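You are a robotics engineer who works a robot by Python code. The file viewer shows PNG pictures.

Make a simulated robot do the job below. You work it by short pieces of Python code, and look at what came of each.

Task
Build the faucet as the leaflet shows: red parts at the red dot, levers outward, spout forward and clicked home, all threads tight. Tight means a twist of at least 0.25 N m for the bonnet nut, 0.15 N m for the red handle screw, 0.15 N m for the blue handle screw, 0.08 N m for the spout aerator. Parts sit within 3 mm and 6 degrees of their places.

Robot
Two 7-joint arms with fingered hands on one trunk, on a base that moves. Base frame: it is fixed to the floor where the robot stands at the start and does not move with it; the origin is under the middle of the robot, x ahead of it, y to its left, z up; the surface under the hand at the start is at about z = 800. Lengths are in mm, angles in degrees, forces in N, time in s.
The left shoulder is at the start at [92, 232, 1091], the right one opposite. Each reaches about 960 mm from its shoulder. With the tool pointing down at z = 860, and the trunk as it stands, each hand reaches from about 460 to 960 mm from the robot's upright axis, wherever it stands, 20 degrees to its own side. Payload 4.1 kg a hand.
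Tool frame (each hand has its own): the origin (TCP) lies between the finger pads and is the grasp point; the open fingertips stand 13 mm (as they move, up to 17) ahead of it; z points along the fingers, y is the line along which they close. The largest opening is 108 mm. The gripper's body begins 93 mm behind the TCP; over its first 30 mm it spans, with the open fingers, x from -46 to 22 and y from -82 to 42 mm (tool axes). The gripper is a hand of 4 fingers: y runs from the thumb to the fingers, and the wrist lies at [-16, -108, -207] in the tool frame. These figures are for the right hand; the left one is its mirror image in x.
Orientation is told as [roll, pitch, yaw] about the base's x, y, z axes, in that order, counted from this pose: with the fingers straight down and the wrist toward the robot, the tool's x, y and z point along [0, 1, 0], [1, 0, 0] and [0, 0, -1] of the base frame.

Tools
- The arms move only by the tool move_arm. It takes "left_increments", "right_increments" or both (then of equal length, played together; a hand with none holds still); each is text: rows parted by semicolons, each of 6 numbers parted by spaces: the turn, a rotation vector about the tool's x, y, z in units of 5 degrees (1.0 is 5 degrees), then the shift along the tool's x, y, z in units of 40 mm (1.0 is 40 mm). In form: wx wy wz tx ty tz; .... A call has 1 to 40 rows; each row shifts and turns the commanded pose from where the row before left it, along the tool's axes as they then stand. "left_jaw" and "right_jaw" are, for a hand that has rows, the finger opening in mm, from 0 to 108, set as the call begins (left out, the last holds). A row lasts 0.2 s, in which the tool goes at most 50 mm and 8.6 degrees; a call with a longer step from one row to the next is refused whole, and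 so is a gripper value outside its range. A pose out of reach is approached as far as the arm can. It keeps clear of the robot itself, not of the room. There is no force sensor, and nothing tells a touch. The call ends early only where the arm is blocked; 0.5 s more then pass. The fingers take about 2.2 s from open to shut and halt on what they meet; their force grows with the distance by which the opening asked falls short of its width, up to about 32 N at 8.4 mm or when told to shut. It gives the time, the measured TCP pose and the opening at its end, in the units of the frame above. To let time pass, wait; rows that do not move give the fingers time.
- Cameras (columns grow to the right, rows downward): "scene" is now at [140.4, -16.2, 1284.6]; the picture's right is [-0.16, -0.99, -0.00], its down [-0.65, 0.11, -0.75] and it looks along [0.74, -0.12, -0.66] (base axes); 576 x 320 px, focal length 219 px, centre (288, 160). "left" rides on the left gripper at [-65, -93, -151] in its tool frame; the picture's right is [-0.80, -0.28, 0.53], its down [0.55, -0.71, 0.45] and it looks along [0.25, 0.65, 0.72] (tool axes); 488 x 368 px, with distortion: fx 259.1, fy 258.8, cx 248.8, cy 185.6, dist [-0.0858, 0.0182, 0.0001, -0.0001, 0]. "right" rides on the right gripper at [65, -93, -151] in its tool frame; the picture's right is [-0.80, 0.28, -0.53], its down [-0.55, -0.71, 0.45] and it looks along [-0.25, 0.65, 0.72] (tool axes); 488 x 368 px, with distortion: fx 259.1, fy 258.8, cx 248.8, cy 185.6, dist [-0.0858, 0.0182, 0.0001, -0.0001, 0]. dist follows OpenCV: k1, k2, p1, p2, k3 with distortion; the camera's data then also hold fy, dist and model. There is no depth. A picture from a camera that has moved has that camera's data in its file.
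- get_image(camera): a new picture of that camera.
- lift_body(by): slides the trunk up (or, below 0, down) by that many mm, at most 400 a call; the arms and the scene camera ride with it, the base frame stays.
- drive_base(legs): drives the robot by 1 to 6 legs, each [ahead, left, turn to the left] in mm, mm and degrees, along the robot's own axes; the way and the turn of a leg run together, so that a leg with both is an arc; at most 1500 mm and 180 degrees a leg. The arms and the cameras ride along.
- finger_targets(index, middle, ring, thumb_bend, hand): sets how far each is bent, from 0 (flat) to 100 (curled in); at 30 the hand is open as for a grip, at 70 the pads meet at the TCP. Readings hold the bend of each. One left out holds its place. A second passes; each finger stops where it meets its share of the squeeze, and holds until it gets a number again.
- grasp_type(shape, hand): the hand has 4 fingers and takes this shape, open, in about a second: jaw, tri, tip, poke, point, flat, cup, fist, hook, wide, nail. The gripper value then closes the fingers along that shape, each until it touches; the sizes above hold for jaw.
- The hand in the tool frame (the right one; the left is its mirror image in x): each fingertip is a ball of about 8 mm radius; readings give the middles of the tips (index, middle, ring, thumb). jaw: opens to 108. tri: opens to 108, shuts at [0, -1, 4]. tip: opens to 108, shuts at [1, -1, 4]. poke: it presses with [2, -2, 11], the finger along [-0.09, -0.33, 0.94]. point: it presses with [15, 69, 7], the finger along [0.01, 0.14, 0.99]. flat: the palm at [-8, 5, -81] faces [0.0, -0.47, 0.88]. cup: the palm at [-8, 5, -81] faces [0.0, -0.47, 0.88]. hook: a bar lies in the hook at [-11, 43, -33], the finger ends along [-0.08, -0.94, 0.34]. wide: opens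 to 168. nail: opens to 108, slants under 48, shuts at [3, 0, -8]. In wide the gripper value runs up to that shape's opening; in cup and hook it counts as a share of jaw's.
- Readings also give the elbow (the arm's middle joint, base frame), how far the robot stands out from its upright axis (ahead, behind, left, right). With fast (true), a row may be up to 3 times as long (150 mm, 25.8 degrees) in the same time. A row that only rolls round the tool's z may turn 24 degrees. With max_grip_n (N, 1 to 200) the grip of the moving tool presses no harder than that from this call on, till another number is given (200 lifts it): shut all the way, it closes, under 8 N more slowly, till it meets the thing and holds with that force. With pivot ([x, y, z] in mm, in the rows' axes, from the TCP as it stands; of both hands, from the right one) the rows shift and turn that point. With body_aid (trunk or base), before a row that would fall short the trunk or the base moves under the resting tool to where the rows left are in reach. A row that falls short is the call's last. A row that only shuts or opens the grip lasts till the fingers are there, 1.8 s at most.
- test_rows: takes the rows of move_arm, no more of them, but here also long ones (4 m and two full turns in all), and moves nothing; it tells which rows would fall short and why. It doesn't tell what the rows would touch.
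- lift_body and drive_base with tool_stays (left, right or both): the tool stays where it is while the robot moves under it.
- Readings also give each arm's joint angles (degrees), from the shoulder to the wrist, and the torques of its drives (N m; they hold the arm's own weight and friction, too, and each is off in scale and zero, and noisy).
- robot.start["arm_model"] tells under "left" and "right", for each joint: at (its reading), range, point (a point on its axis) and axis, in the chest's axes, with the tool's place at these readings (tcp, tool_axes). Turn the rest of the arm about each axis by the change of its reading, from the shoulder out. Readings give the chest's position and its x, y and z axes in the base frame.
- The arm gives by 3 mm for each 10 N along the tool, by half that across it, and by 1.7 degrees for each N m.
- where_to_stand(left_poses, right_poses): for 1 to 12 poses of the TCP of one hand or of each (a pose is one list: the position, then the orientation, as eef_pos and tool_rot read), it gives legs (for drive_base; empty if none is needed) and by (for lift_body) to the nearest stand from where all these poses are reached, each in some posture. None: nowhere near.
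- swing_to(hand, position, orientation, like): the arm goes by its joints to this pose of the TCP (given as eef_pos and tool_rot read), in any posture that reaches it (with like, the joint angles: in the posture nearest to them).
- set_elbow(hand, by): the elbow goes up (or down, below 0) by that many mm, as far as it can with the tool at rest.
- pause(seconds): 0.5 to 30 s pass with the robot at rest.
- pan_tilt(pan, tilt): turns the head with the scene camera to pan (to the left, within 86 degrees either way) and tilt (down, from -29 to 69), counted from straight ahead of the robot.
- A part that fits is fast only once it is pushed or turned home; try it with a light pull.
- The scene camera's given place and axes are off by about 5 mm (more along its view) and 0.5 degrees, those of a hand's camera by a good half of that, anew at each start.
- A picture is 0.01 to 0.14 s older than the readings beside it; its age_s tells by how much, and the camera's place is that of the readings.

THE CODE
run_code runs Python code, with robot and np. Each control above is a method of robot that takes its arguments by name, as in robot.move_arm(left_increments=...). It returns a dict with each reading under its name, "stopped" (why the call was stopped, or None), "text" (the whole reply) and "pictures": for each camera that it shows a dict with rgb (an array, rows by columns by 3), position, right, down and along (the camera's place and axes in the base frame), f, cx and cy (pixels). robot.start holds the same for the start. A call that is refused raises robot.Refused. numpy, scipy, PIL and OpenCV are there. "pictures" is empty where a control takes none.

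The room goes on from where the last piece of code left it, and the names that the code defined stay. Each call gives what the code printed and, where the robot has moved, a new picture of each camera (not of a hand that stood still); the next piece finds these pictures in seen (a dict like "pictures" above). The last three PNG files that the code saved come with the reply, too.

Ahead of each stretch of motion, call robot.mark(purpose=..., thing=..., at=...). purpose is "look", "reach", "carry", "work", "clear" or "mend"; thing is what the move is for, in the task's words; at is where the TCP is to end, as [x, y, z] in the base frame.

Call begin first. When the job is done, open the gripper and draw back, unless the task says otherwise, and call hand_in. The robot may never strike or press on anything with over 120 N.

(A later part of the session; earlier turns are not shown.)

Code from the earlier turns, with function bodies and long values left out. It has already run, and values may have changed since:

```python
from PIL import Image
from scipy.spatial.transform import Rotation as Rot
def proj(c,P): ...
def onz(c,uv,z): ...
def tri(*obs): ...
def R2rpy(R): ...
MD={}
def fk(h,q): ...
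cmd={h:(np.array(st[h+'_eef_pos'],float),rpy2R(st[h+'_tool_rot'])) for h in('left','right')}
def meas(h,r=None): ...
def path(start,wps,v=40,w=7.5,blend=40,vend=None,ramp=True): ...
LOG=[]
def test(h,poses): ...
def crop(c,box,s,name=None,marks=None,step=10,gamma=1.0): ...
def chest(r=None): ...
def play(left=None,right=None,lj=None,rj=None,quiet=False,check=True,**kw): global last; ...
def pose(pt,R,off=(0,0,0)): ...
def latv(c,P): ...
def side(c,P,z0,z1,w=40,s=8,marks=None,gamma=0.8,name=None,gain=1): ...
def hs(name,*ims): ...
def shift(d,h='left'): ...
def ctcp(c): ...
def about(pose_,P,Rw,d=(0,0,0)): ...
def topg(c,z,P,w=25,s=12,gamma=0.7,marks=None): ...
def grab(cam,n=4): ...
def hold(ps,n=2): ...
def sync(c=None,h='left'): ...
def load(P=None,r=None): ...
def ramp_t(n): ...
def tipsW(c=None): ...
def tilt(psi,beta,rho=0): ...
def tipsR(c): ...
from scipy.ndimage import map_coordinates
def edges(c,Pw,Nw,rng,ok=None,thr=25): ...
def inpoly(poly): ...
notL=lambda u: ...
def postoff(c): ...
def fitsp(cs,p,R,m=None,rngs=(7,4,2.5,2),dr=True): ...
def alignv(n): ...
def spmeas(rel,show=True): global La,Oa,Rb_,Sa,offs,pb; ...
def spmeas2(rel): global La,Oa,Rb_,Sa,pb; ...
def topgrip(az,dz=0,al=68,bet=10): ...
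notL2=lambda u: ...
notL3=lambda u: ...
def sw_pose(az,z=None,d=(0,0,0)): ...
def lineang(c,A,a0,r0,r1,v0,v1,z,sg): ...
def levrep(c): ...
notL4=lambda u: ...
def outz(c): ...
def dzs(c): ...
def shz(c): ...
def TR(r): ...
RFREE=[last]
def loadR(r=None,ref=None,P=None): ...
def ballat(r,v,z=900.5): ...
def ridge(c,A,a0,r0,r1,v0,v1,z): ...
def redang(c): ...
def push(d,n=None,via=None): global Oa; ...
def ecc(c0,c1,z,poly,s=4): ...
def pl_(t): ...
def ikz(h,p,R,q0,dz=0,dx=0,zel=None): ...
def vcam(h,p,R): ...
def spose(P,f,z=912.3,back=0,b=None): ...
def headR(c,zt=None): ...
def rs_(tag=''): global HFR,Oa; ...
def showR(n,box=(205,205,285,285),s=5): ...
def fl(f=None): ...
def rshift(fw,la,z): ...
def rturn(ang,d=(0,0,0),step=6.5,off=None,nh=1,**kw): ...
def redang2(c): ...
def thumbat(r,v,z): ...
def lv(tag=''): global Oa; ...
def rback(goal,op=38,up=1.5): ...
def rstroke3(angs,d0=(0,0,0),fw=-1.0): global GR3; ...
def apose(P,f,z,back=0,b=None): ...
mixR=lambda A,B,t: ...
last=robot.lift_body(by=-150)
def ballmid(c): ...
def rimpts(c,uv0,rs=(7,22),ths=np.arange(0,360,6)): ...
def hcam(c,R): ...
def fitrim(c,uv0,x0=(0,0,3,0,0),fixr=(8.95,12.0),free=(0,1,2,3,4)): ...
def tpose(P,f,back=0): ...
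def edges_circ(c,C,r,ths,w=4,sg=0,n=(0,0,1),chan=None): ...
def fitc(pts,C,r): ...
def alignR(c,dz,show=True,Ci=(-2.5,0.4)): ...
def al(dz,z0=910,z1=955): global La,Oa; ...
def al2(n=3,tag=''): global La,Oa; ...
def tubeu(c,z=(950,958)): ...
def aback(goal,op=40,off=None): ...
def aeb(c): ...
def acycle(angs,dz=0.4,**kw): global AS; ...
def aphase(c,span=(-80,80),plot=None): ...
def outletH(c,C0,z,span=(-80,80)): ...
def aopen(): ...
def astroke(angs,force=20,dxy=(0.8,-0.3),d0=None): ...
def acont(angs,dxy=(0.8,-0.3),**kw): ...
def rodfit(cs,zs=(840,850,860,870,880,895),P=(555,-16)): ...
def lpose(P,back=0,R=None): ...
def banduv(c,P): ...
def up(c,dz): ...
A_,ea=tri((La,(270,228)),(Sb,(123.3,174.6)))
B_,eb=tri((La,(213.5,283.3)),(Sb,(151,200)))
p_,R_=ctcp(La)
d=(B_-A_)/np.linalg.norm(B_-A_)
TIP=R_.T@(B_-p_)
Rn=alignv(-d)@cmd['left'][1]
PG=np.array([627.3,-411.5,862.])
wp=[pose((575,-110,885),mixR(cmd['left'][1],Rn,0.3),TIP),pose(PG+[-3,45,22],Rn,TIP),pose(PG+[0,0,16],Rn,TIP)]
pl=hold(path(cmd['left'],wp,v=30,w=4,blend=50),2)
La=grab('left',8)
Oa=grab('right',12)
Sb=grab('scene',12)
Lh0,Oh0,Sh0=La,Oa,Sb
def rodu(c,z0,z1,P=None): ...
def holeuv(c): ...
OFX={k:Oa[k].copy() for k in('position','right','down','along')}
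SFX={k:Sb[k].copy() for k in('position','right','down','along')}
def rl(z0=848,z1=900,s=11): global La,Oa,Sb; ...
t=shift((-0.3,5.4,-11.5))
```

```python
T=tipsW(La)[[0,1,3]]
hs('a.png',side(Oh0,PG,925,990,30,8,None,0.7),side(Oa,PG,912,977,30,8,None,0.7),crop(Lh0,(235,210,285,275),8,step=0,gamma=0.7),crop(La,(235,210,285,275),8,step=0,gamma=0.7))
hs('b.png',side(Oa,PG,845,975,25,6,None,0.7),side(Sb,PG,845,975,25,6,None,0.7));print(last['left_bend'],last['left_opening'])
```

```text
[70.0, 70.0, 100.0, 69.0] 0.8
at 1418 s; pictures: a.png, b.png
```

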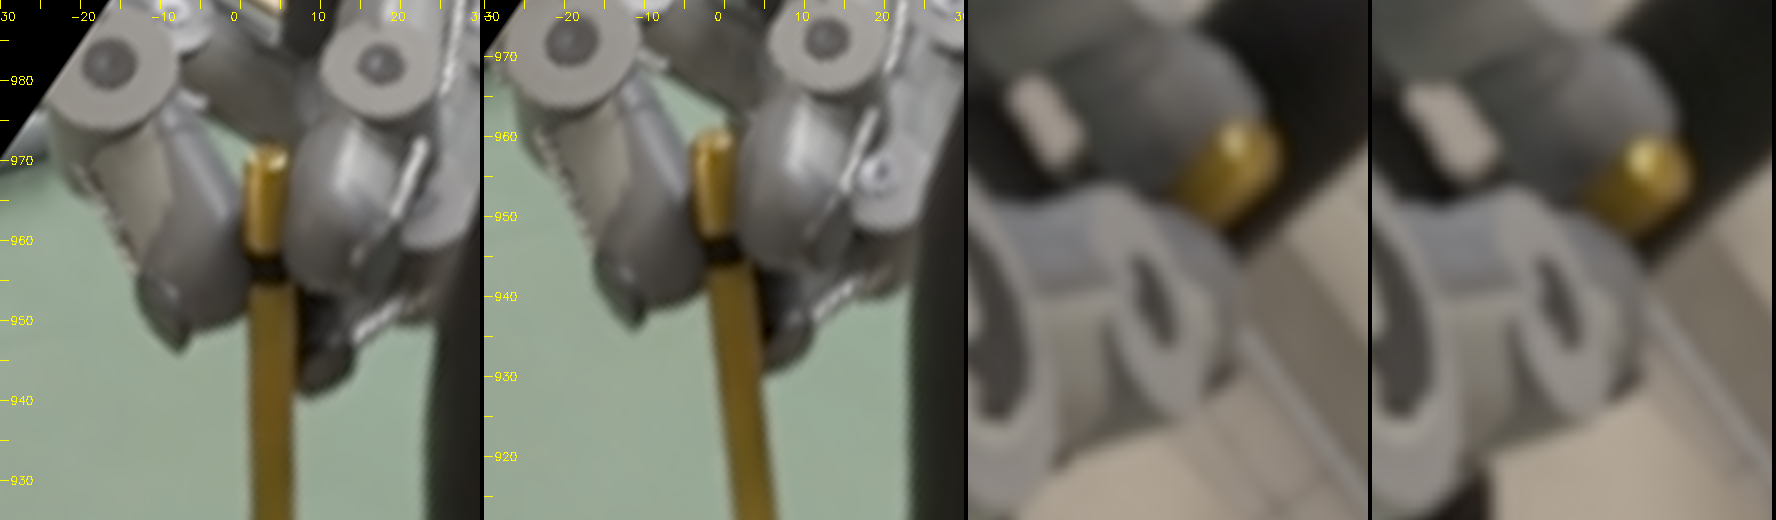

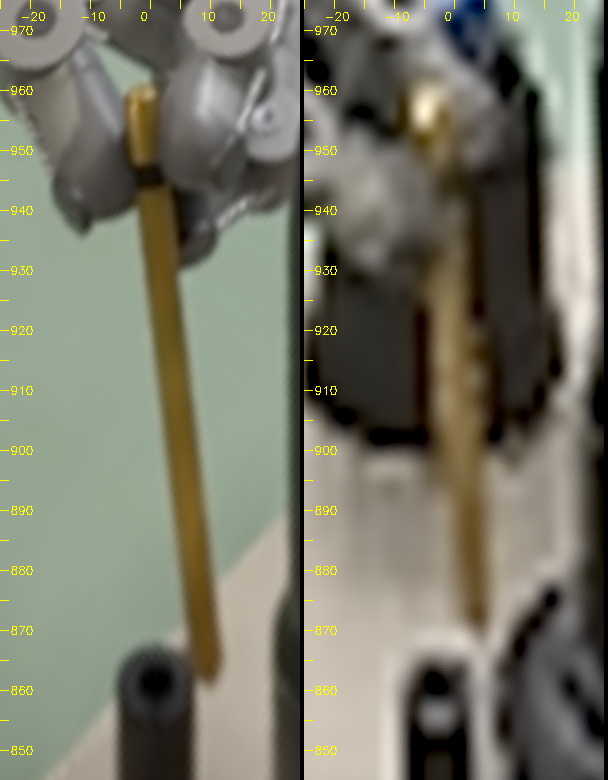

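```python
def rodmove(tip,top,goal,n=4):
    """tip/top: offsets from the hole's centre"""
    tip=np.array(tip,float);d=tip-np.array(top,float);d/=np.linalg.norm(d);Rw=alignv(-d);rv=Rot.from_matrix(Rw).as_rotvec()
    W=PG+tip+(cmd['left'][0]-meas('left')[0])
    return [about(cmd['left'],W,Rot.from_rotvec(rv*k).as_matrix(),(np.array(goal)-tip)*k+[0,0,1.5*np.sin(np.pi*k)]) for k in ramp_t(n)]
ps=rodmove((5.2,-7.85,2.5),(-1.05,2.55,93.5),(0,0,4));robot.mark(purpose='carry',thing='lift rod',at=ps[-1][0].round().tolist())
r=play(left=hold(ps,1));rl()
```

```text
left t 1419.4 pos [ 629.3 -403.8  947.1] rot [-59.7, 10.7, -24.1] err [-2.71 -0.57  0.45] [-0.12  0.15 -0.26] open 0.0 q [ 102   45 -115  100   43   12  136] 
rod O [-0.05 -0.94] S [ 0.05 -1.75] load [ 1.2 -1.5  0.1 -0.1  0.1 -0. ] [[-8.9, 3.4, 4.0], [9.4, 2.6, 2.2], [-1.7, -4.8, 2.4]]
at 1419 s; pictures: scene, left, a.png
```

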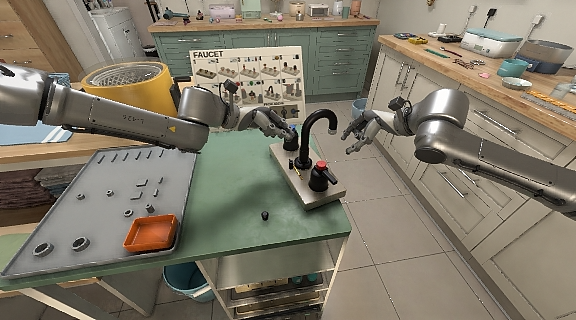

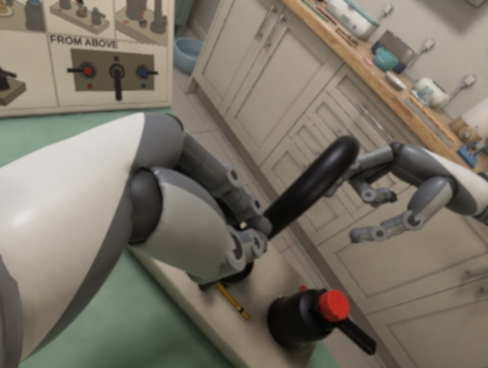

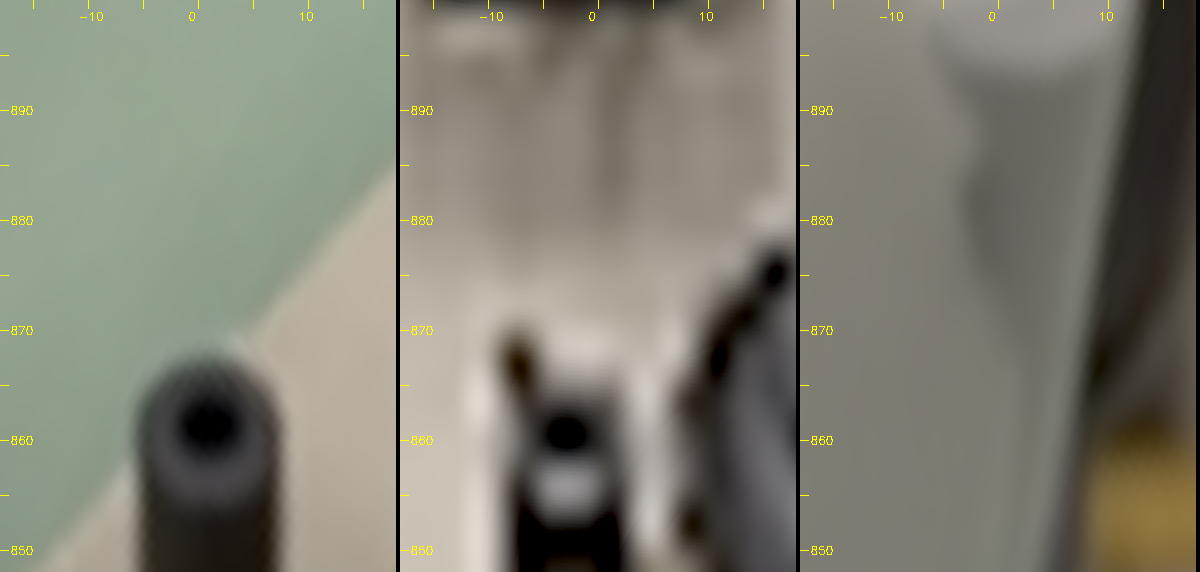

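```python
Sb=grab('scene',12);La=grab('left',10);Oa=grab('right',12)
hs('a.png',topg(Oa,834.5,(620,-425),75,5,0.7),topg(La,836,(620,-425),75,5,0.7))
hs('b.png',topg(Sb,836,(620,-425),75,5,0.7),crop(Sb,(270,140,340,205),11,gamma=0.8))
hs('c.png',crop(Oa,(70,200,200,340),5.5,gamma=0.7),crop(La,(170,240,320,368),6,gamma=0.7))
```

```text
at 1419 s; pictures: a.png, b.png, c.png
```

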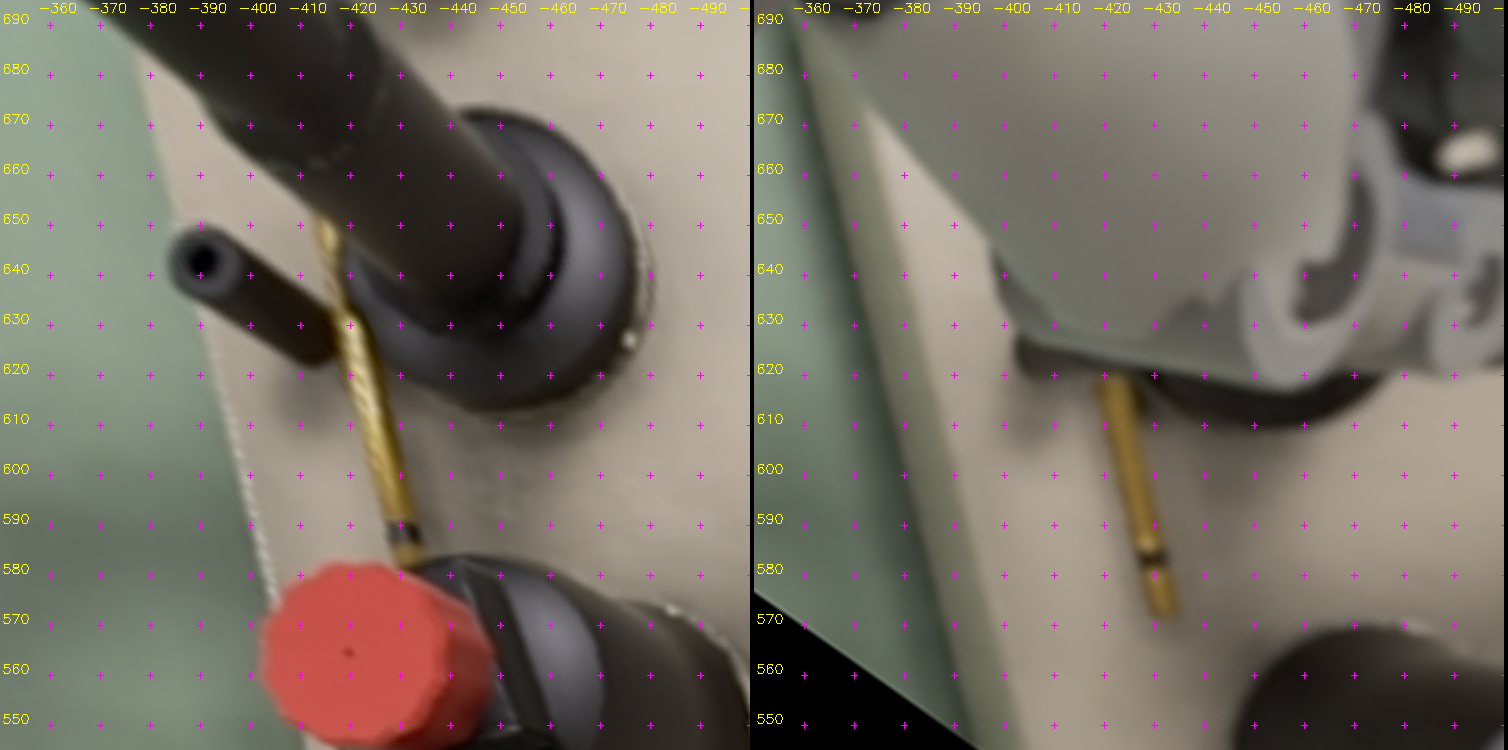

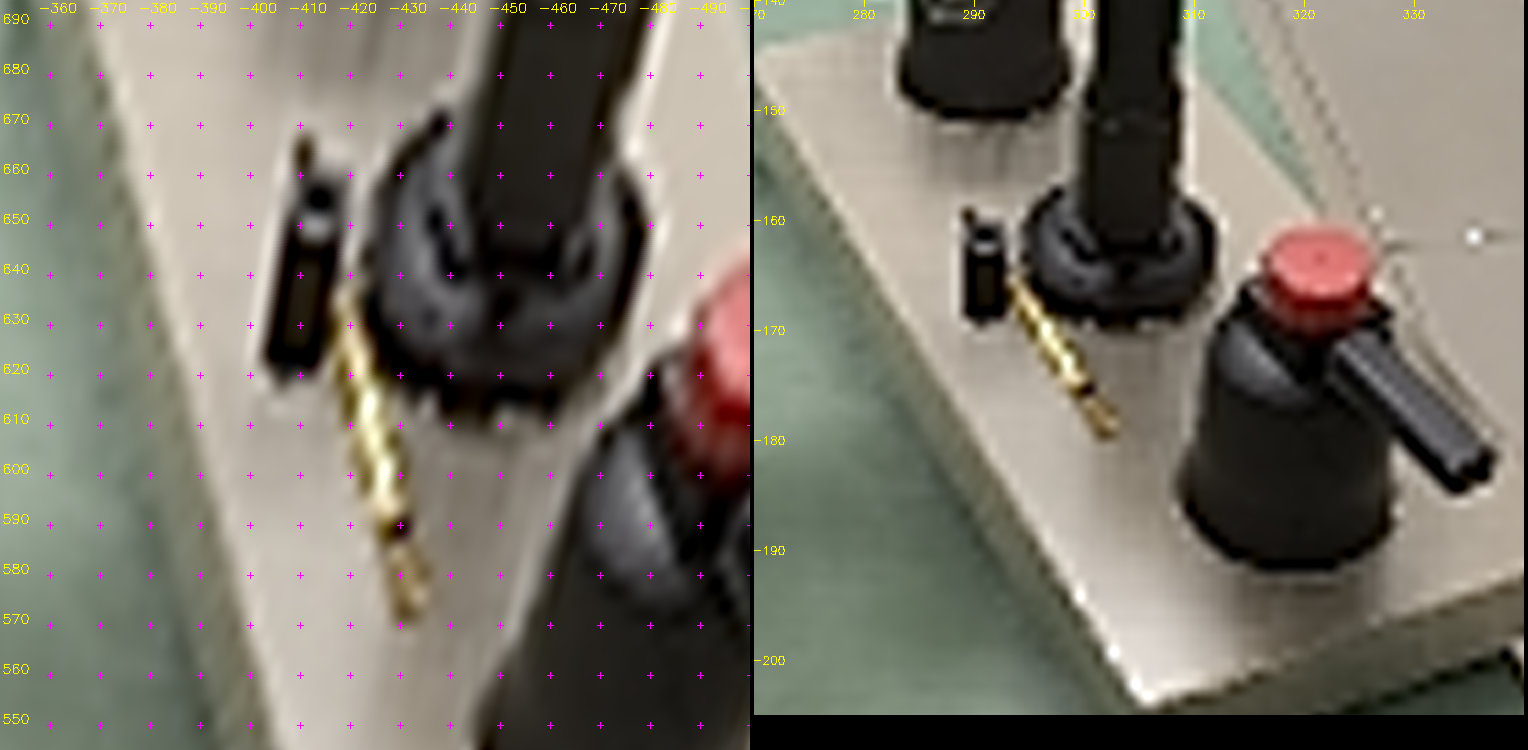

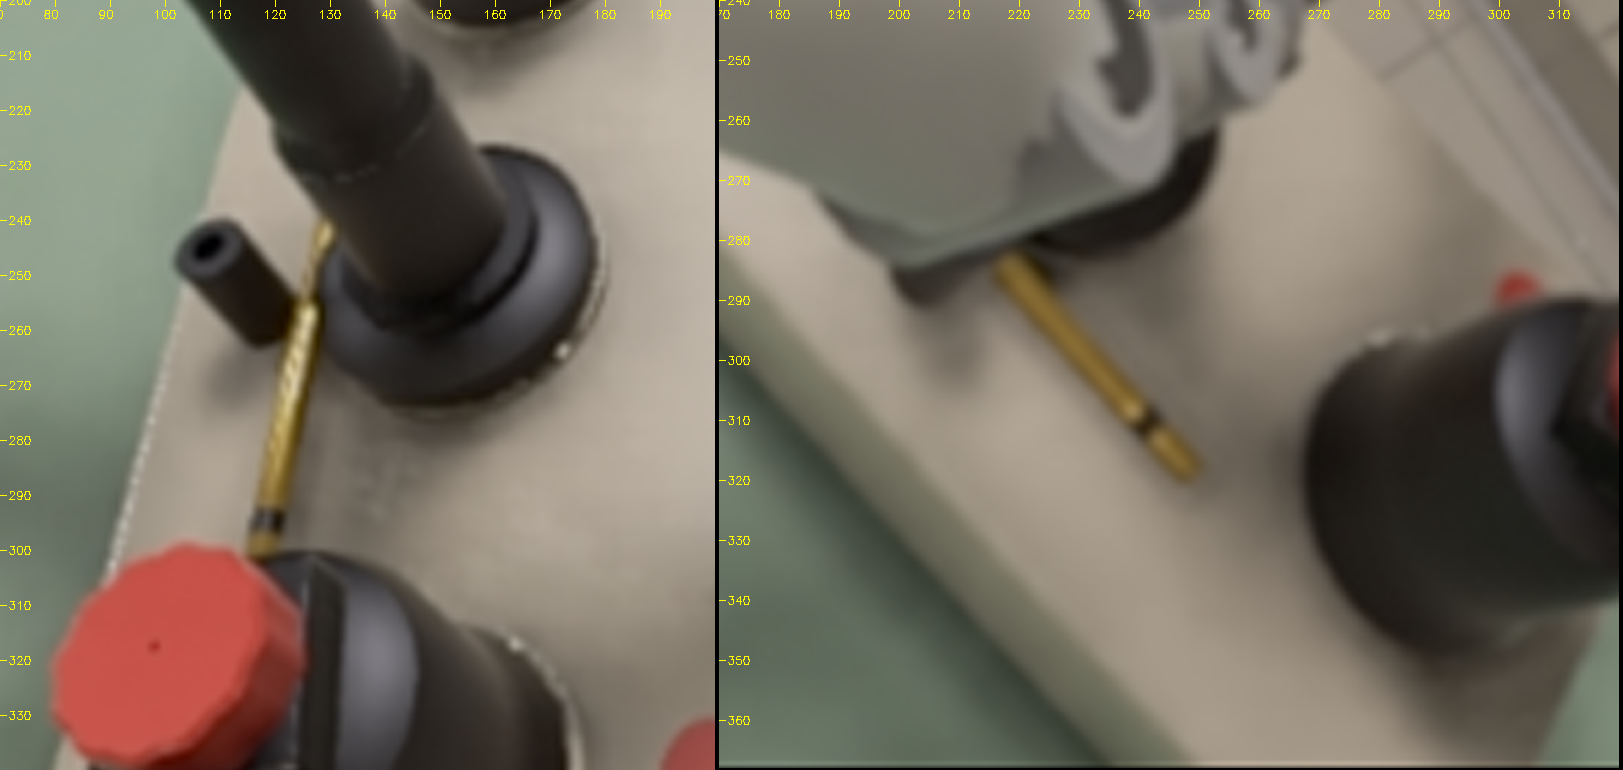

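```python
for i,t in enumerate(LOG):
    d_=pl_(t)
    if d_.get('left_shape')=='nail' or d_.get('right_shape')=='nail':
        print(i,d_['time_s'],d_['left_eef_pos'],d_['left_tool_rot'],d_['left_opening'],d_['left_fingertips'])
for c,uv in[(Oa,(118.5,294.5)),(La,(241.3,310.5)),(Sb,(300.2,175.5))]: pass
print(tri((Oa,(118.5,294.5)),(La,(241.3,310.5)),(Sb,(300.2,175.5))))
print(onz(La,(249,319.7),836),onz(Sb,(289.3,159.3),836),onz(Oa,(129,242),834.5),onz(Oa,(118.5,294.5),834.5))
print('red',onz(Oa,(98,317.5),914.5),'guide',onz(Oa,(107.8,244.5),860.5))
print(MD['right']['ax'].round(2),MD['right']['R'].round(2),MD['right']['R'].T@MD['right']['ax'][6])
```

```text
0 9.6 [680.0, 24.2, 994.8] [0.3, -0.1, -52.8] 71.3 [[-0.2, 43.8, 3.4], [9.1, -4.2, -51.4], [27.2, -7.1, -59.5], [4.5, -43.6, 2.6]]
1 17.4 [680.4, 27.1, 867.5] [-0.2, 0.0, -89.9] 71.3 [[-0.2, 43.8, 3.4], [9.1, -4.2, -51.4], [27.2, -7.1, -59.5], [4.5, -43.6, 2.6]]
2 18.9 [685.2, 31.0, 818.7] [-3.3, 3.1, -85.1] 68.6 [[-0.1, 41.6, 3.0], [10.0, -4.5, -49.5], [27.2, -7.1, -59.5], [4.6, -42.7, 0.8]]
3 19.8 [686.6, 31.8, 817.5] [-3.7, 0.9, -85.1] 68.5 [[-0.1, 41.6, 3.0], [10.0, -4.5, -49.5], [27.2, -7.1, -59.5], [4.6, -42.7, 0.8]]
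4 23.6 [686.6, 32.6, 816.4] [-3.7, 0.9, -85.0] 4.1 [[-4.4, 1.9, -10.5], [9.1, -3.1, -63.0], [28.3, -5.1, -71.6], [-0.9, -14.0, -9.1]]
5 25.1 [686.7, 32.1, 835.8] [-3.7, 0.9, -85.1] 0.0 [[-4.6, 1.3, -8.3], [9.1, -3.1, -63.0], [26.6, -5.4, -69.9], [-1.5, -10.1, -9.0]]
6 26.7 [687.5, 47.6, 816.1] [-3.8, 0.9, -85.0] 0.0 [[-3.8, 2.2, -8.2], [9.1, -3.1, -63.0], [27.3, -4.1, -70.7], [-1.5, -9.7, -8.0]]
7 29.0 [685.0, 41.0, 829.0] [-3.7, 0.9, -85.1] 54.7 [[0.2, 34.4, -5.3], [9.6, -4.0, -50.1], [27.2, -7.1, -60.1], [2.5, -35.5, -6.2]]
8 32.8 [685.8, 20.2, 839.0] [-0.2, 0.3, 25.1] 62.2 [[-0.3, 38.8, -1.8], [9.6, -4.0, -50.1], [27.2, -7.1, -60.1], [3.0, -39.6, -1.4]]
9 34.2 [686.2, 13.9, 812.5] [-0.2, 0.1, 25.0] 62.3 [[-0.3, 38.8, -1.8], [9.6, -4.0, -50.1], [27.2, -7.1, -60.1], [3.0, -39.6, -1.4]]
10 35.1 [685.7, 12.1, 809.2] [-0.2, 0.2, 25.0] 52.0 [[0.2, 32.4, -5.8], [8.8, -3.4, -51.9], [26.6, -6.9, -61.2], [2.7, -34.7, -4.9]]
11 36.9 [687.7, 15.7, 844.6] [-0.2, 0.2, 24.9] 47.3 [[-0.6, 30.2, -8.2], [9.1, -2.0, -62.6], [26.2, -3.6, -70.7], [2.2, -32.4, -7.4]]
12 41.2 [534.8, -460.3, 881.5] [-11.0, -1.5, -34.3] 47.3 [[-0.6, 30.2, -8.2], [9.1, -2.0, -62.6], [26.2, -3.6, -70.7], [2.2, -32.4, -7.4]]
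13 42.9 [534.5, -461.4, 861.0] [-11.0, -1.5, -34.3] 47.3 [[-0.6, 30.2, -8.2], [9.1, -2.0, -62.6], [26.2, -3.6, -70.7], [2.2, -32.4, -7.4]]
14 44.2 [533.8, -460.0, 840.7] [-10.9, -1.5, -34.8] 47.7 [[-0.6, 30.2, -8.2], [9.1, -2.0, -62.6], [26.2, -3.6, -70.7], [1.9, -31.9, -7.3]]
15 45.2 [533.5, -459.1, 843.9] [-11.0, -1.4, -34.8] 56.8 [[-1.4, 37.9, -2.7], [8.7, -3.0, -59.1], [27.0, -6.1, -66.6], [3.0, -37.5, -2.5]]
16 49.1 [790.2, -18.5, 839.8] [-0.1, 0.3, 0.1] 61.7 [[0.3, 38.3, -1.0], [9.3, -4.8, -51.5], [27.6, -7.8, -61.0], [3.1, -38.8, -1.6]]
17 50.4 [790.6, -23.1, 813.8] [-0.1, 0.0, 0.0] 61.8 [[0.3, 38.3, -1.0], [9.3, -4.8, -51.5], [27.6, -7.8, -61.0], [3.1, -38.8, -1.6]]
18 52.3 [791.1, -22.1, 807.8] [-0.1, 0.5, 0.1] 47.8 [[-1.1, 29.3, -8.1], [8.7, -2.9, -60.2], [26.8, -6.0, -67.4], [2.8, -31.6, -7.6]]
19 54.1 [792.3, -19.7, 826.3] [-0.1, 0.4, 0.1] 45.7 [[-1.1, 27.7, -8.8], [9.1, -2.2, -63.0], [27.1, -5.1, -69.3], [1.6, -33.1, -7.0]]
20 57.4 [733.1, -439.5, 878.2] [-0.4, 0.0, -34.8] 45.6 [[-1.1, 27.7, -8.8], [9.1, -2.2, -63.0], [27.1, -5.1, -69.3], [1.6, -33.1, -7.0]]
21 58.5 [724.2, -440.3, 876.7] [-0.4, -0.1, -34.8] 45.6 [[-1.1, 27.7, -8.8], [9.1, -2.2, -63.0], [27.1, -5.1, -69.3], [1.6, -33.1, -7.0]]
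22 60.3 [725.4, -441.4, 862.1] [-0.4, 0.0, -34.8] 45.6 [[-1.1, 27.7, -8.8], [9.1, -2.2, -63.0], [27.1, -5.1, -69.3], [1.6, -33.1, -7.0]]
23 61.5 [726.5, -440.8, 843.9] [-0.4, 0.0, -34.8] 45.6 [[-1.1, 27.7, -8.8], [9.1, -2.2, -63.0], [27.1, -5.1, -69.3], [1.6, -33.1, -7.0]]
24 62.6 [726.6, -440.4, 848.4] [-0.4, -0.1, -34.8] 59.1 [[-0.6, 38.0, -1.6], [9.1, -5.7, -54.4], [26.7, -8.2, -62.3], [4.4, -40.5, -1.1]]
25 68.0 [825.7, 190.1, 846.3] [0.1, 0.2, 66.1] 61.3 [[-0.6, 38.0, -1.6], [9.4, -4.3, -51.2], [26.4, -6.9, -60.1], [2.8, -39.4, -4.0]]
26 69.7 [824.1, 189.0, 813.2] [0.1, 0.1, 66.1] 61.4 [[-0.6, 38.0, -1.6], [9.4, -4.3, -51.2], [26.4, -6.9, -60.1], [2.8, -39.4, -4.0]]
27 71.6 [824.0, 187.7, 815.1] [0.0, 0.2, 66.1] 52.0 [[-0.9, 32.0, -5.8], [8.7, -4.7, -61.8], [26.9, -5.3, -70.4], [1.9, -34.9, -6.2]]
28 73.3 [821.2, 188.2, 838.1] [0.0, 0.2, 66.1] 51.7 [[-0.9, 32.0, -5.8], [9.2, -1.8, -63.9], [26.9, -5.3, -70.4], [2.1, -33.7, -7.2]]
29 78.7 [630.1, -446.0, 889.7] [-5.8, -2.4, -34.7] 51.4 [[-0.3, 32.0, -7.4], [9.2, -1.8, -63.9], [26.9, -5.3, -70.4], [2.1, -33.7, -7.2]]
30 80.6 [635.2, -447.6, 848.3] [-5.7, -2.7, -34.8] 51.4 [[-0.3, 32.0, -7.4], [9.2, -1.8, -63.9], [26.9, -5.3, -70.4], [2.1, -33.7, -7.2]]
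31 82.1 [632.3, -449.6, 838.7] [-10.3, -2.7, -34.4] 51.4 [[-0.3, 32.0, -7.4], [9.2, -1.8, -63.9], [26.9, -5.3, -70.4], [2.1, -33.7, -7.2]]
32 83.4 [632.6, -447.2, 844.5] [-10.3, -2.7, -34.4] 60.6 [[-0.2, 38.7, -1.7], [8.7, -2.7, -58.9], [27.0, -7.3, -65.2], [3.1, -38.3, -0.5]]
33 87.6 [465.6, 131.0, 925.7] [-0.2, -0.5, -94.6] 62.4 [[-0.2, 38.7, -1.7], [8.9, -4.6, -51.3], [27.5, -8.3, -60.2], [2.9, -39.0, -2.3]]
590 1111.2 [577.7, 103.6, 819.5] [-22.1, -0.2, -35.2] 66.1 [[-1.0, 35.0, 1.0], [9.5, -3.1, -59.7], [26.8, -5.7, -67.5], [3.0, -33.6, -0.5]]
591 1112.5 [577.3, 103.6, 817.0] [-22.1, 0.0, -35.2] 65.8 [[-0.9, 35.0, 0.7], [10.6, -3.3, -60.5], [26.8, -5.5, -70.4], [3.0, -33.6, -0.5]]
592 1114.2 [578.5, 102.6, 818.2] [-22.0, 0.1, -35.3] 70.6 [[-0.2, 37.5, 4.3], [10.6, -3.3, -60.5], [26.8, -5.5, -70.4], [3.2, -33.8, 1.8]]
593 1116.2 [577.5, 103.6, 815.7] [-22.2, 0.0, -35.2] 45.6 [[-0.4, 28.5, -6.8], [10.7, -4.5, -57.9], [27.4, -6.6, -66.3], [1.7, -32.5, -8.1]]
594 1117.5 [579.1, 103.2, 832.4] [-22.2, 0.0, -35.2] 45.4 [[-0.2, 28.7, -8.9], [10.2, -3.3, -63.2], [27.0, -3.9, -70.9], [1.5, -33.0, -6.6]]
595 1122.6 [634.6, -439.0, 919.2] [-22.2, 0.0, -35.2] 45.4 [[-0.2, 28.7, -8.9], [10.2, -3.3, -63.2], [27.0, -3.9, -70.9], [1.3, -31.6, -7.5]]
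596 1124.9 [642.5, -441.7, 865.2] [-21.9, 0.0, -35.2] 45.4 [[-0.2, 28.7, -8.9], [10.2, -3.3, -63.2], [27.0, -3.9, -70.9], [1.3, -31.6, -7.5]]
597 1126.2 [640.7, -440.0, 853.2] [-21.9, 0.0, -35.2] 45.3 [[-0.2, 28.7, -8.9], [10.2, -3.3, -63.2], [27.0, -3.9, -70.9], [1.3, -31.6, -7.5]]
598 1127.1 [642.3, -440.2, 848.0] [-22.2, 0.1, -35.1] 44.9 [[-0.2, 28.7, -8.9], [10.2, -3.3, -63.2], [27.0, -3.9, -70.9], [1.3, -31.6, -7.5]]
599 1128.2 [640.2, -440.6, 851.7] [-22.0, 0.0, -35.2] 58.4 [[0.6, 38.2, -1.7], [9.6, -4.1, -58.6], [26.9, -6.0, -67.2], [4.0, -38.9, -0.4]]
600 1129.9 [642.0, -438.4, 918.6] [-22.2, -0.1, -35.4] 63.5 [[-0.3, 38.7, 1.3], [10.0, -2.8, -50.9], [26.5, -7.6, -60.1], [4.1, -39.4, -1.6]]
601 1133.6 [786.6, -172.0, 864.9] [5.9, 0.1, 71.7] 79.0 [[-0.3, 48.1, 4.1], [10.0, -2.8, -50.9], [26.5, -7.6, -60.1], [4.9, -47.5, 2.6]]
(array([ 586.15, -429.98,  837.2 ]), [2.79, 2.9, 0.53])
[ 571.42 -431.92  836.  ] [ 665.99 -410.31  836.  ] [ 649.03 -415.06  834.5 ] [ 588.52 -430.34  834.5 ]
red [ 546.51 -474.22  914.5 ] guide [ 629.19 -410.94  860.5 ]
[[-0.   -0.95  0.3 ]
 [-0.93 -0.11 -0.36]
 [-0.12 -0.82  0.57]
 [-0.35  0.57  0.75]
 [ 0.88  0.48  0.04]
 [ 0.44 -0.83  0.34]
 [ 0.61 -0.   -0.8 ]] [[-0.    1.    0.01]
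 [ 1.    0.   -0.  ]
 [-0.    0.01 -1.  ]] [-0.   0.6  0.8]
at 1419 s; pictures: none, as the robot has not moved
```

```python
er=np.array([np.cos(np.radians(13.4)),np.sin(np.radians(13.4)),0]);nr=np.array([-er[1],er[0],0]);Z=np.array([0,0,1.])
RG=tilt(103.4,14);PGR=np.array([592.4,-429.4,832.0]);OFFN=np.array([0.5,-1.5,0])
def gpose(up): return pose(PGR-up*RG[:,2],RG,OFFN)
sync(La);cmd['right']=((ctcp(Oa)[0]+meas('right')[0])/2,cmd['right'][1])
LO=(np.array([606,-272,902.]),tilt(-5,70))
c=vcam('left',*LO);print(c['position'].round(),proj(c,PGR).round(),proj(c,PGR+[0,0,150]).round(),proj(c,PG).round())
pl=hold(path(cmd['left'],[shift((0,55,0)),LO],v=20,w=5,blend=30),1)
wr=[((575,-575,965),mixR(cmd['right'][1],RG,0.3)),((548,-500,1000),mixR(cmd['right'][1],RG,0.9)),gpose(135),gpose(50)]
pr=hold(path(cmd['right'],wr,v=24,w=7.5,blend=30),2);print(len(pl),len(pr));test('left',pl);test('right',pr+path(pr[-1],[gpose(0)],v=30,ramp=False))
q0=last['right_joint angles']
for p_,R_ in pr[::3]:
    q0,el,e,m=ikz('right',p_,R_,q0);c_,A_=chest();print(p_.round(),q0.round().astype(int),el,(c_+A_@fk('right',q0)[2][5]).round(),m,'ringMCP',(p_+R_@[-40,45,-85]).round(),'idx',(p_+R_@[9,55,-50]).round())
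```

```text
[ 524. -147. 1013.] [318. 285.] [425. 207.] [312. 247.]
11 26
every row is in reach
left fingertips at the last pose, as now bent (base frame): [[612.0, -278.0, 908.0], [611.0, -270.0, 891.0], [612.0, -195.0, 900.0], [604.0, -273.0, 902.0]]
every row is in reach
right fingertips at the last pose, as now bent (base frame): [[585.0, -399.0, 829.0], [588.0, -433.0, 885.0], [604.0, -433.0, 898.0], [601.0, -457.0, 831.0]]
[ 608. -565.  925.] [ 31  74 -26 129  60 -53  80] [ 216. -893.  999.] [ 479. -687. 1078.] 15 ringMCP [ 640. -653.  969.] idx [ 658. -595.  971.]
[ 589. -571.  948.] [ 31  79 -22 128  76 -48  54] [ 204. -902. 1028.] [ 479. -709. 1101.] 16 ringMCP [ 638. -641. 1006.] idx [ 639. -580. 1003.]
[ 572. -567.  968.] [ 33  78 -17 126  93 -53  25] [ 212. -900. 1034.] [ 488. -718. 1127.] 18 ringMCP [ 631. -611. 1042.] idx [ 614. -554. 1029.]
[ 564. -545.  979.] [ 40  74 -17 123 101 -61   4] [ 246. -885. 1027.] [ 507. -697. 1148.] 21 ringMCP [ 622. -559. 1065.] idx [ 590. -513. 1042.]
[ 556. -523.  989.] [ 47  69 -19 121 107 -70 -14] [ 283. -866. 1028.] [ 523. -666. 1171.] 23 ringMCP [ 601. -508. 1082.] idx [ 560. -478. 1049.]
[ 550. -497.  995.] [ 54  65 -23 121 109 -78 -29] [ 319. -843. 1036.] [ 534. -624. 1191.] 23 ringMCP [ 574. -460. 1090.] idx [ 532. -447. 1048.]
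[ 560. -445.  965.] [ 59  58 -31 120 104 -78 -35] [ 358. -807. 1026.] [ 551. -560. 1168.] 24 ringMCP [ 570. -398. 1057.] idx [ 529. -396. 1012.]
[ 575. -432.  903.] [ 56  55 -36 119  97 -75 -40] [ 360. -796.  996.] [ 567. -545. 1108.] 25 ringMCP [ 583. -384.  995.] idx [ 542. -383.  949.]
[ 581. -431.  881.] [ 55  55 -38 118  96 -73 -41] [ 359. -795.  987.] [ 572. -544. 1085.] 26 ringMCP [ 588. -383.  973.] idx [ 548. -382.  927.]
at 1419 s; pictures: scene
```

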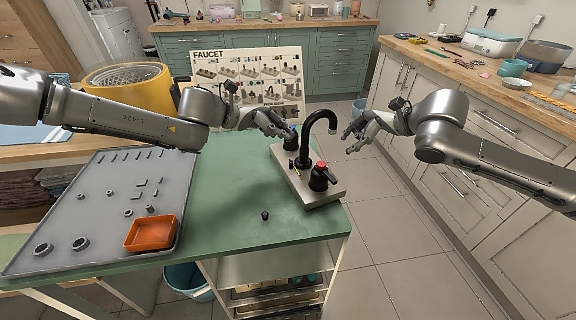

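```python
robot.mark(purpose='mend',thing='lift rod',at=wr[-1][0].round().tolist())
last=robot.grasp_type(shape='nail',hand='right')
r=play(left=pl,right=pr,rj=16);RFREE.append(r);print(last['right_fingertips'],last['right_elbow'])
def gl(z0=825,z1=1020,w=80,s=3.8):
    global La,Oa,Sb
    La=grab('left',10);Oa=grab('right',8);Sb=grab('scene',8);T=tipsR(Oa)[[0,3]]
    hs('a.png',side(La,PGR,z0,z1,w,s,[(T,(0,255,255))],0.7),side(Sb,PGR,z0,z1,w,s,[(T,(0,255,255))],0.7));Image.fromarray(crop(Oa,(120,100,400,368),3,step=0,gamma=0.7,marks=[T,(PGR+np.arange(-20,75,10)[:,None]*er+2.5*Z,(255,0,0))])).save('b.png')
    pm=(ctcp(Oa)[0]+meas('right')[0])/2;T=T+pm-ctcp(Oa)[0];print('tips along/across/up',[np.round([(t-PGR)@er,(t-PGR)@nr,t[2]-PGR[2]],1) for t in T],loadR().round(1))
gl()
```

```text
left t 1426.8 pos [ 608.9 -272.3  901.1] rot [-70.3, -0.1, -5.2] err [ 2.9 -0.3 -0.9] [-0.31 -0.07 -0.2 ] open 0.0 q [ 47  59 -64 118  20 -14 127] 
right t 1426.8 pos [ 578.3 -431.8  881.7] rot [-14.2, 0.0, 103.5] err [-2.46 -1.17  1.06] [ 0.05 -0.19  0.1 ] open 16.3 q [ 54  54 -37 119  95 -74 -41] 
[[2.6, 15.9, -7.2], [-9.1, -4.0, -51.1], [-27.0, -7.4, -59.4], [1.3, -16.7, -9.4]] [356.0, -798.1, 984.3]
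tips along/across/up [array([-19.1,  16.6,  55.7]), array([-18.4, -16. ,  58.2])] [-0.  0. -0. -0.  0.  0.]
at 1427 s; pictures: scene, right, left, a.png, b.png
```

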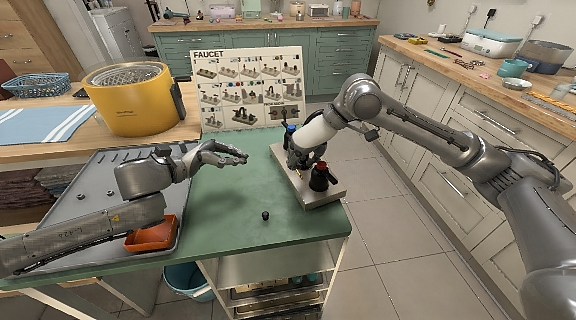

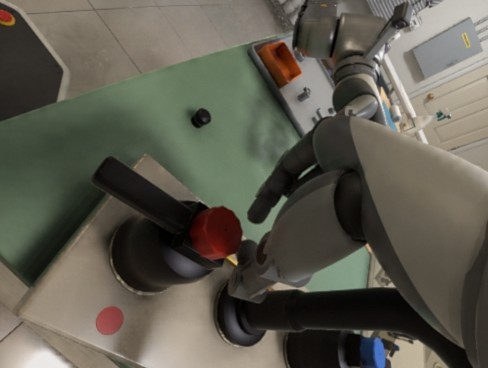

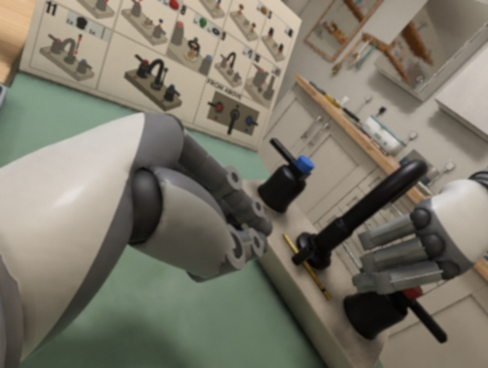

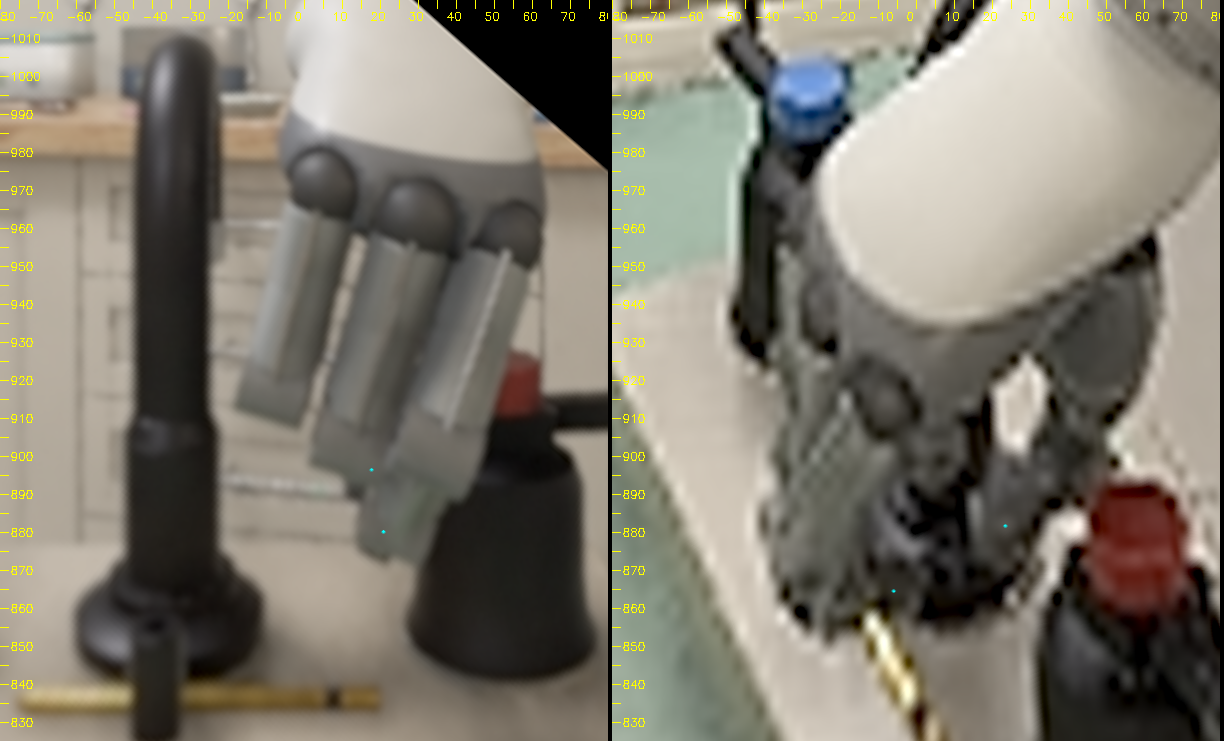

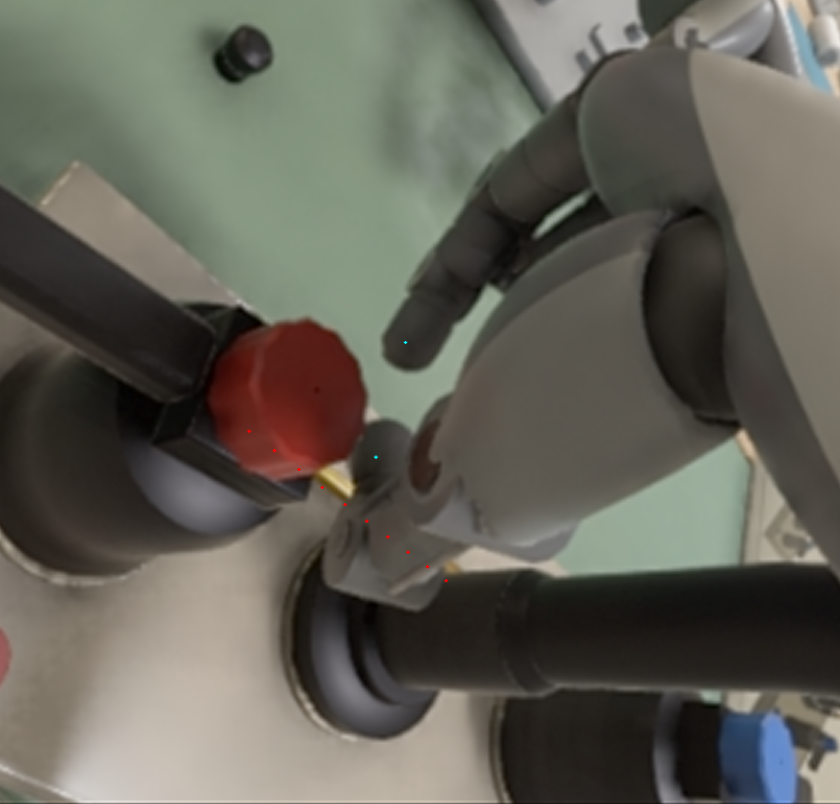

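```python
print(last['left_elbow'],load().round(1))
t=(gpose(12)[0]+3.0*er-0.8*nr,RG);robot.mark(purpose='mend',thing='lift rod',at=t[0].round().tolist())
r=play(right=hold(path(cmd['right'],[t],v=9),1));print(last['right_fingertips']);gl(825,960,60,5.5)
```

```text
[316.9, 214.3, 956.7] [ 2.  -0.3  0.4 -0.   0.1 -0.3]
right t 1428.9 pos [ 589.9 -428.4  847.1] rot [-14.2, 0.0, 103.6] err [-2.9   0.18  3.34] [ 0.05 -0.19  0.2 ] open 16.3 q [ 52  52 -39 116  92 -72 -44] 
[[2.6, 15.9, -7.2], [-9.1, -4.0, -51.1], [-27.0, -7.4, -59.4], [1.3, -16.7, -9.4]]
tips along/across/up [array([-6. , 17.9, 21.1]), array([ -5.2, -14.7,  23.4])] [ 0.6 -0.7  0.   0.1  0.1  0.1]
at 1429 s; pictures: scene, right, a.png, b.png
```

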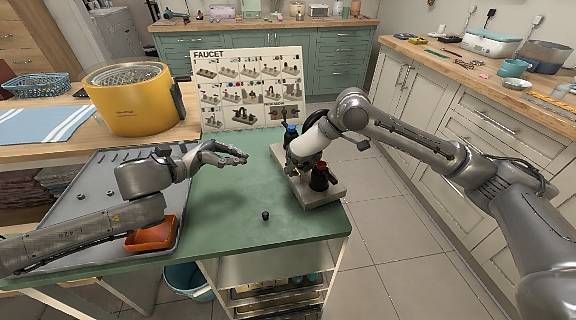

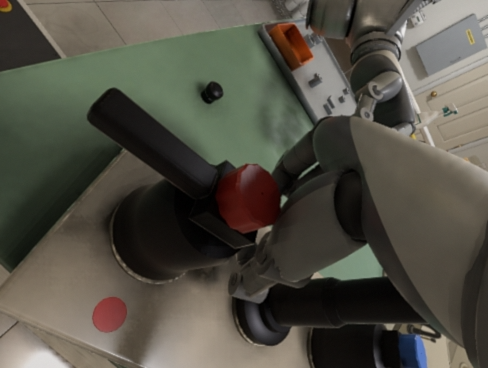

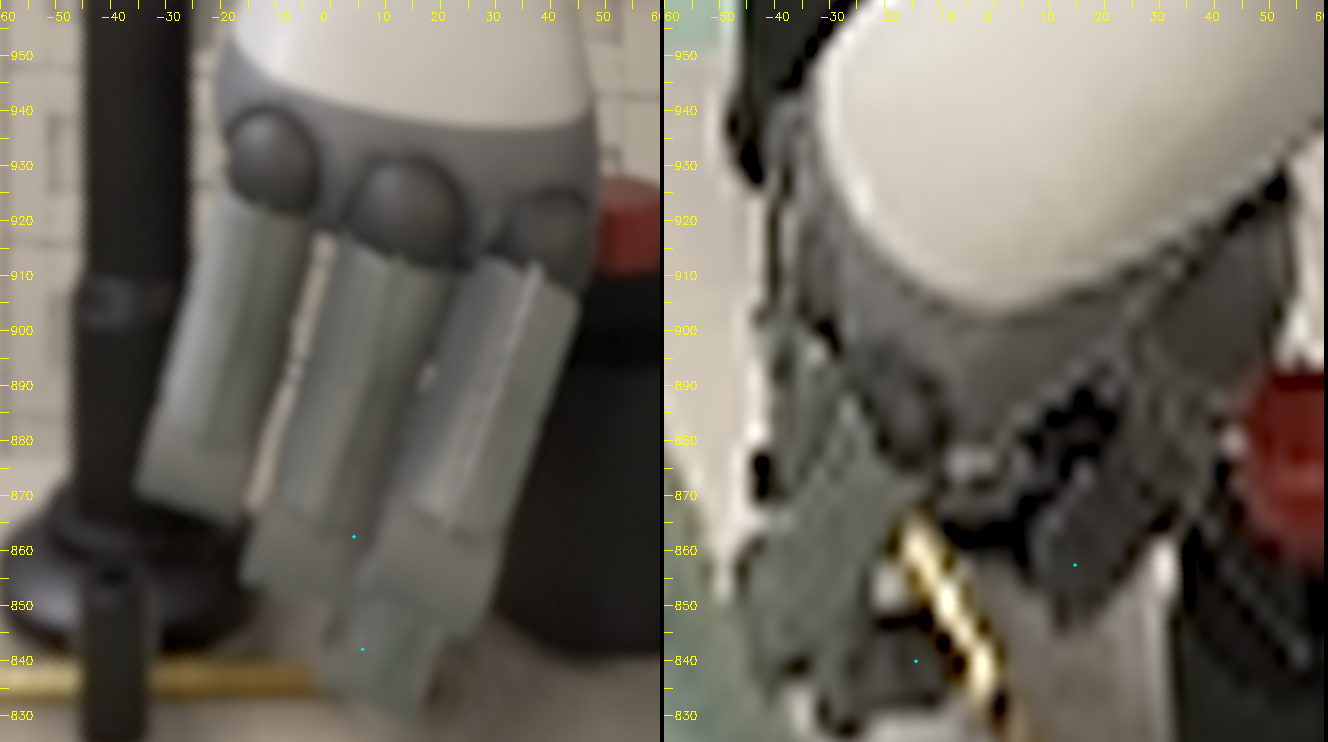

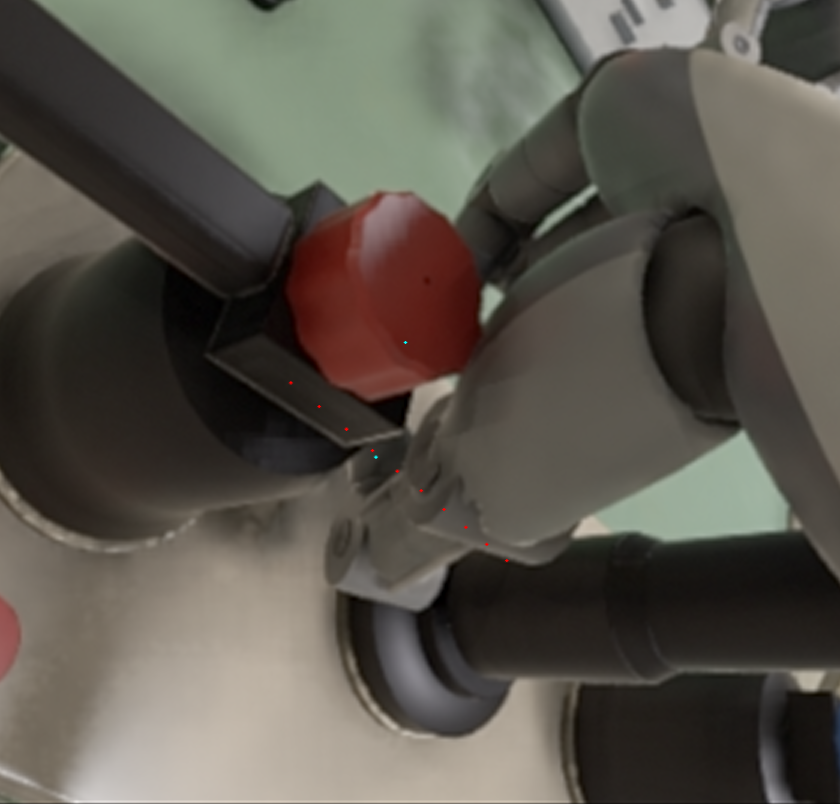

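```python
RFREE.append(last)
t=shift(-0.9*nr-12.5*Z,'right');robot.mark(purpose='mend',thing='lift rod',at=t[0].round().tolist())
r=play(right=hold(path(cmd['right'],[t],v=4),1));print(last['right_fingertips']);gl(820,900,45,8)
```

```text
right t 1430.8 pos [ 591.6 -428.6  834.6] rot [-13.8, 0.0, 103.5] err [-1.41  0.86  3.34] [-0.05  0.19  0.1 ] open 16.2 q [ 51  52 -40 116  91 -72 -44] 
[[1.8, 15.9, -8.6], [-9.1, -4.0, -51.1], [-27.0, -7.4, -59.4], [1.3, -16.7, -9.4]]
tips along/across/up [array([-4.3, 17. , 10.9]), array([ -4. , -15.6,  11.8])] [-0.2 -0.3 -7.1 -0.1 -0.   0.1]
at 1431 s; pictures: scene, right, a.png, b.png
```

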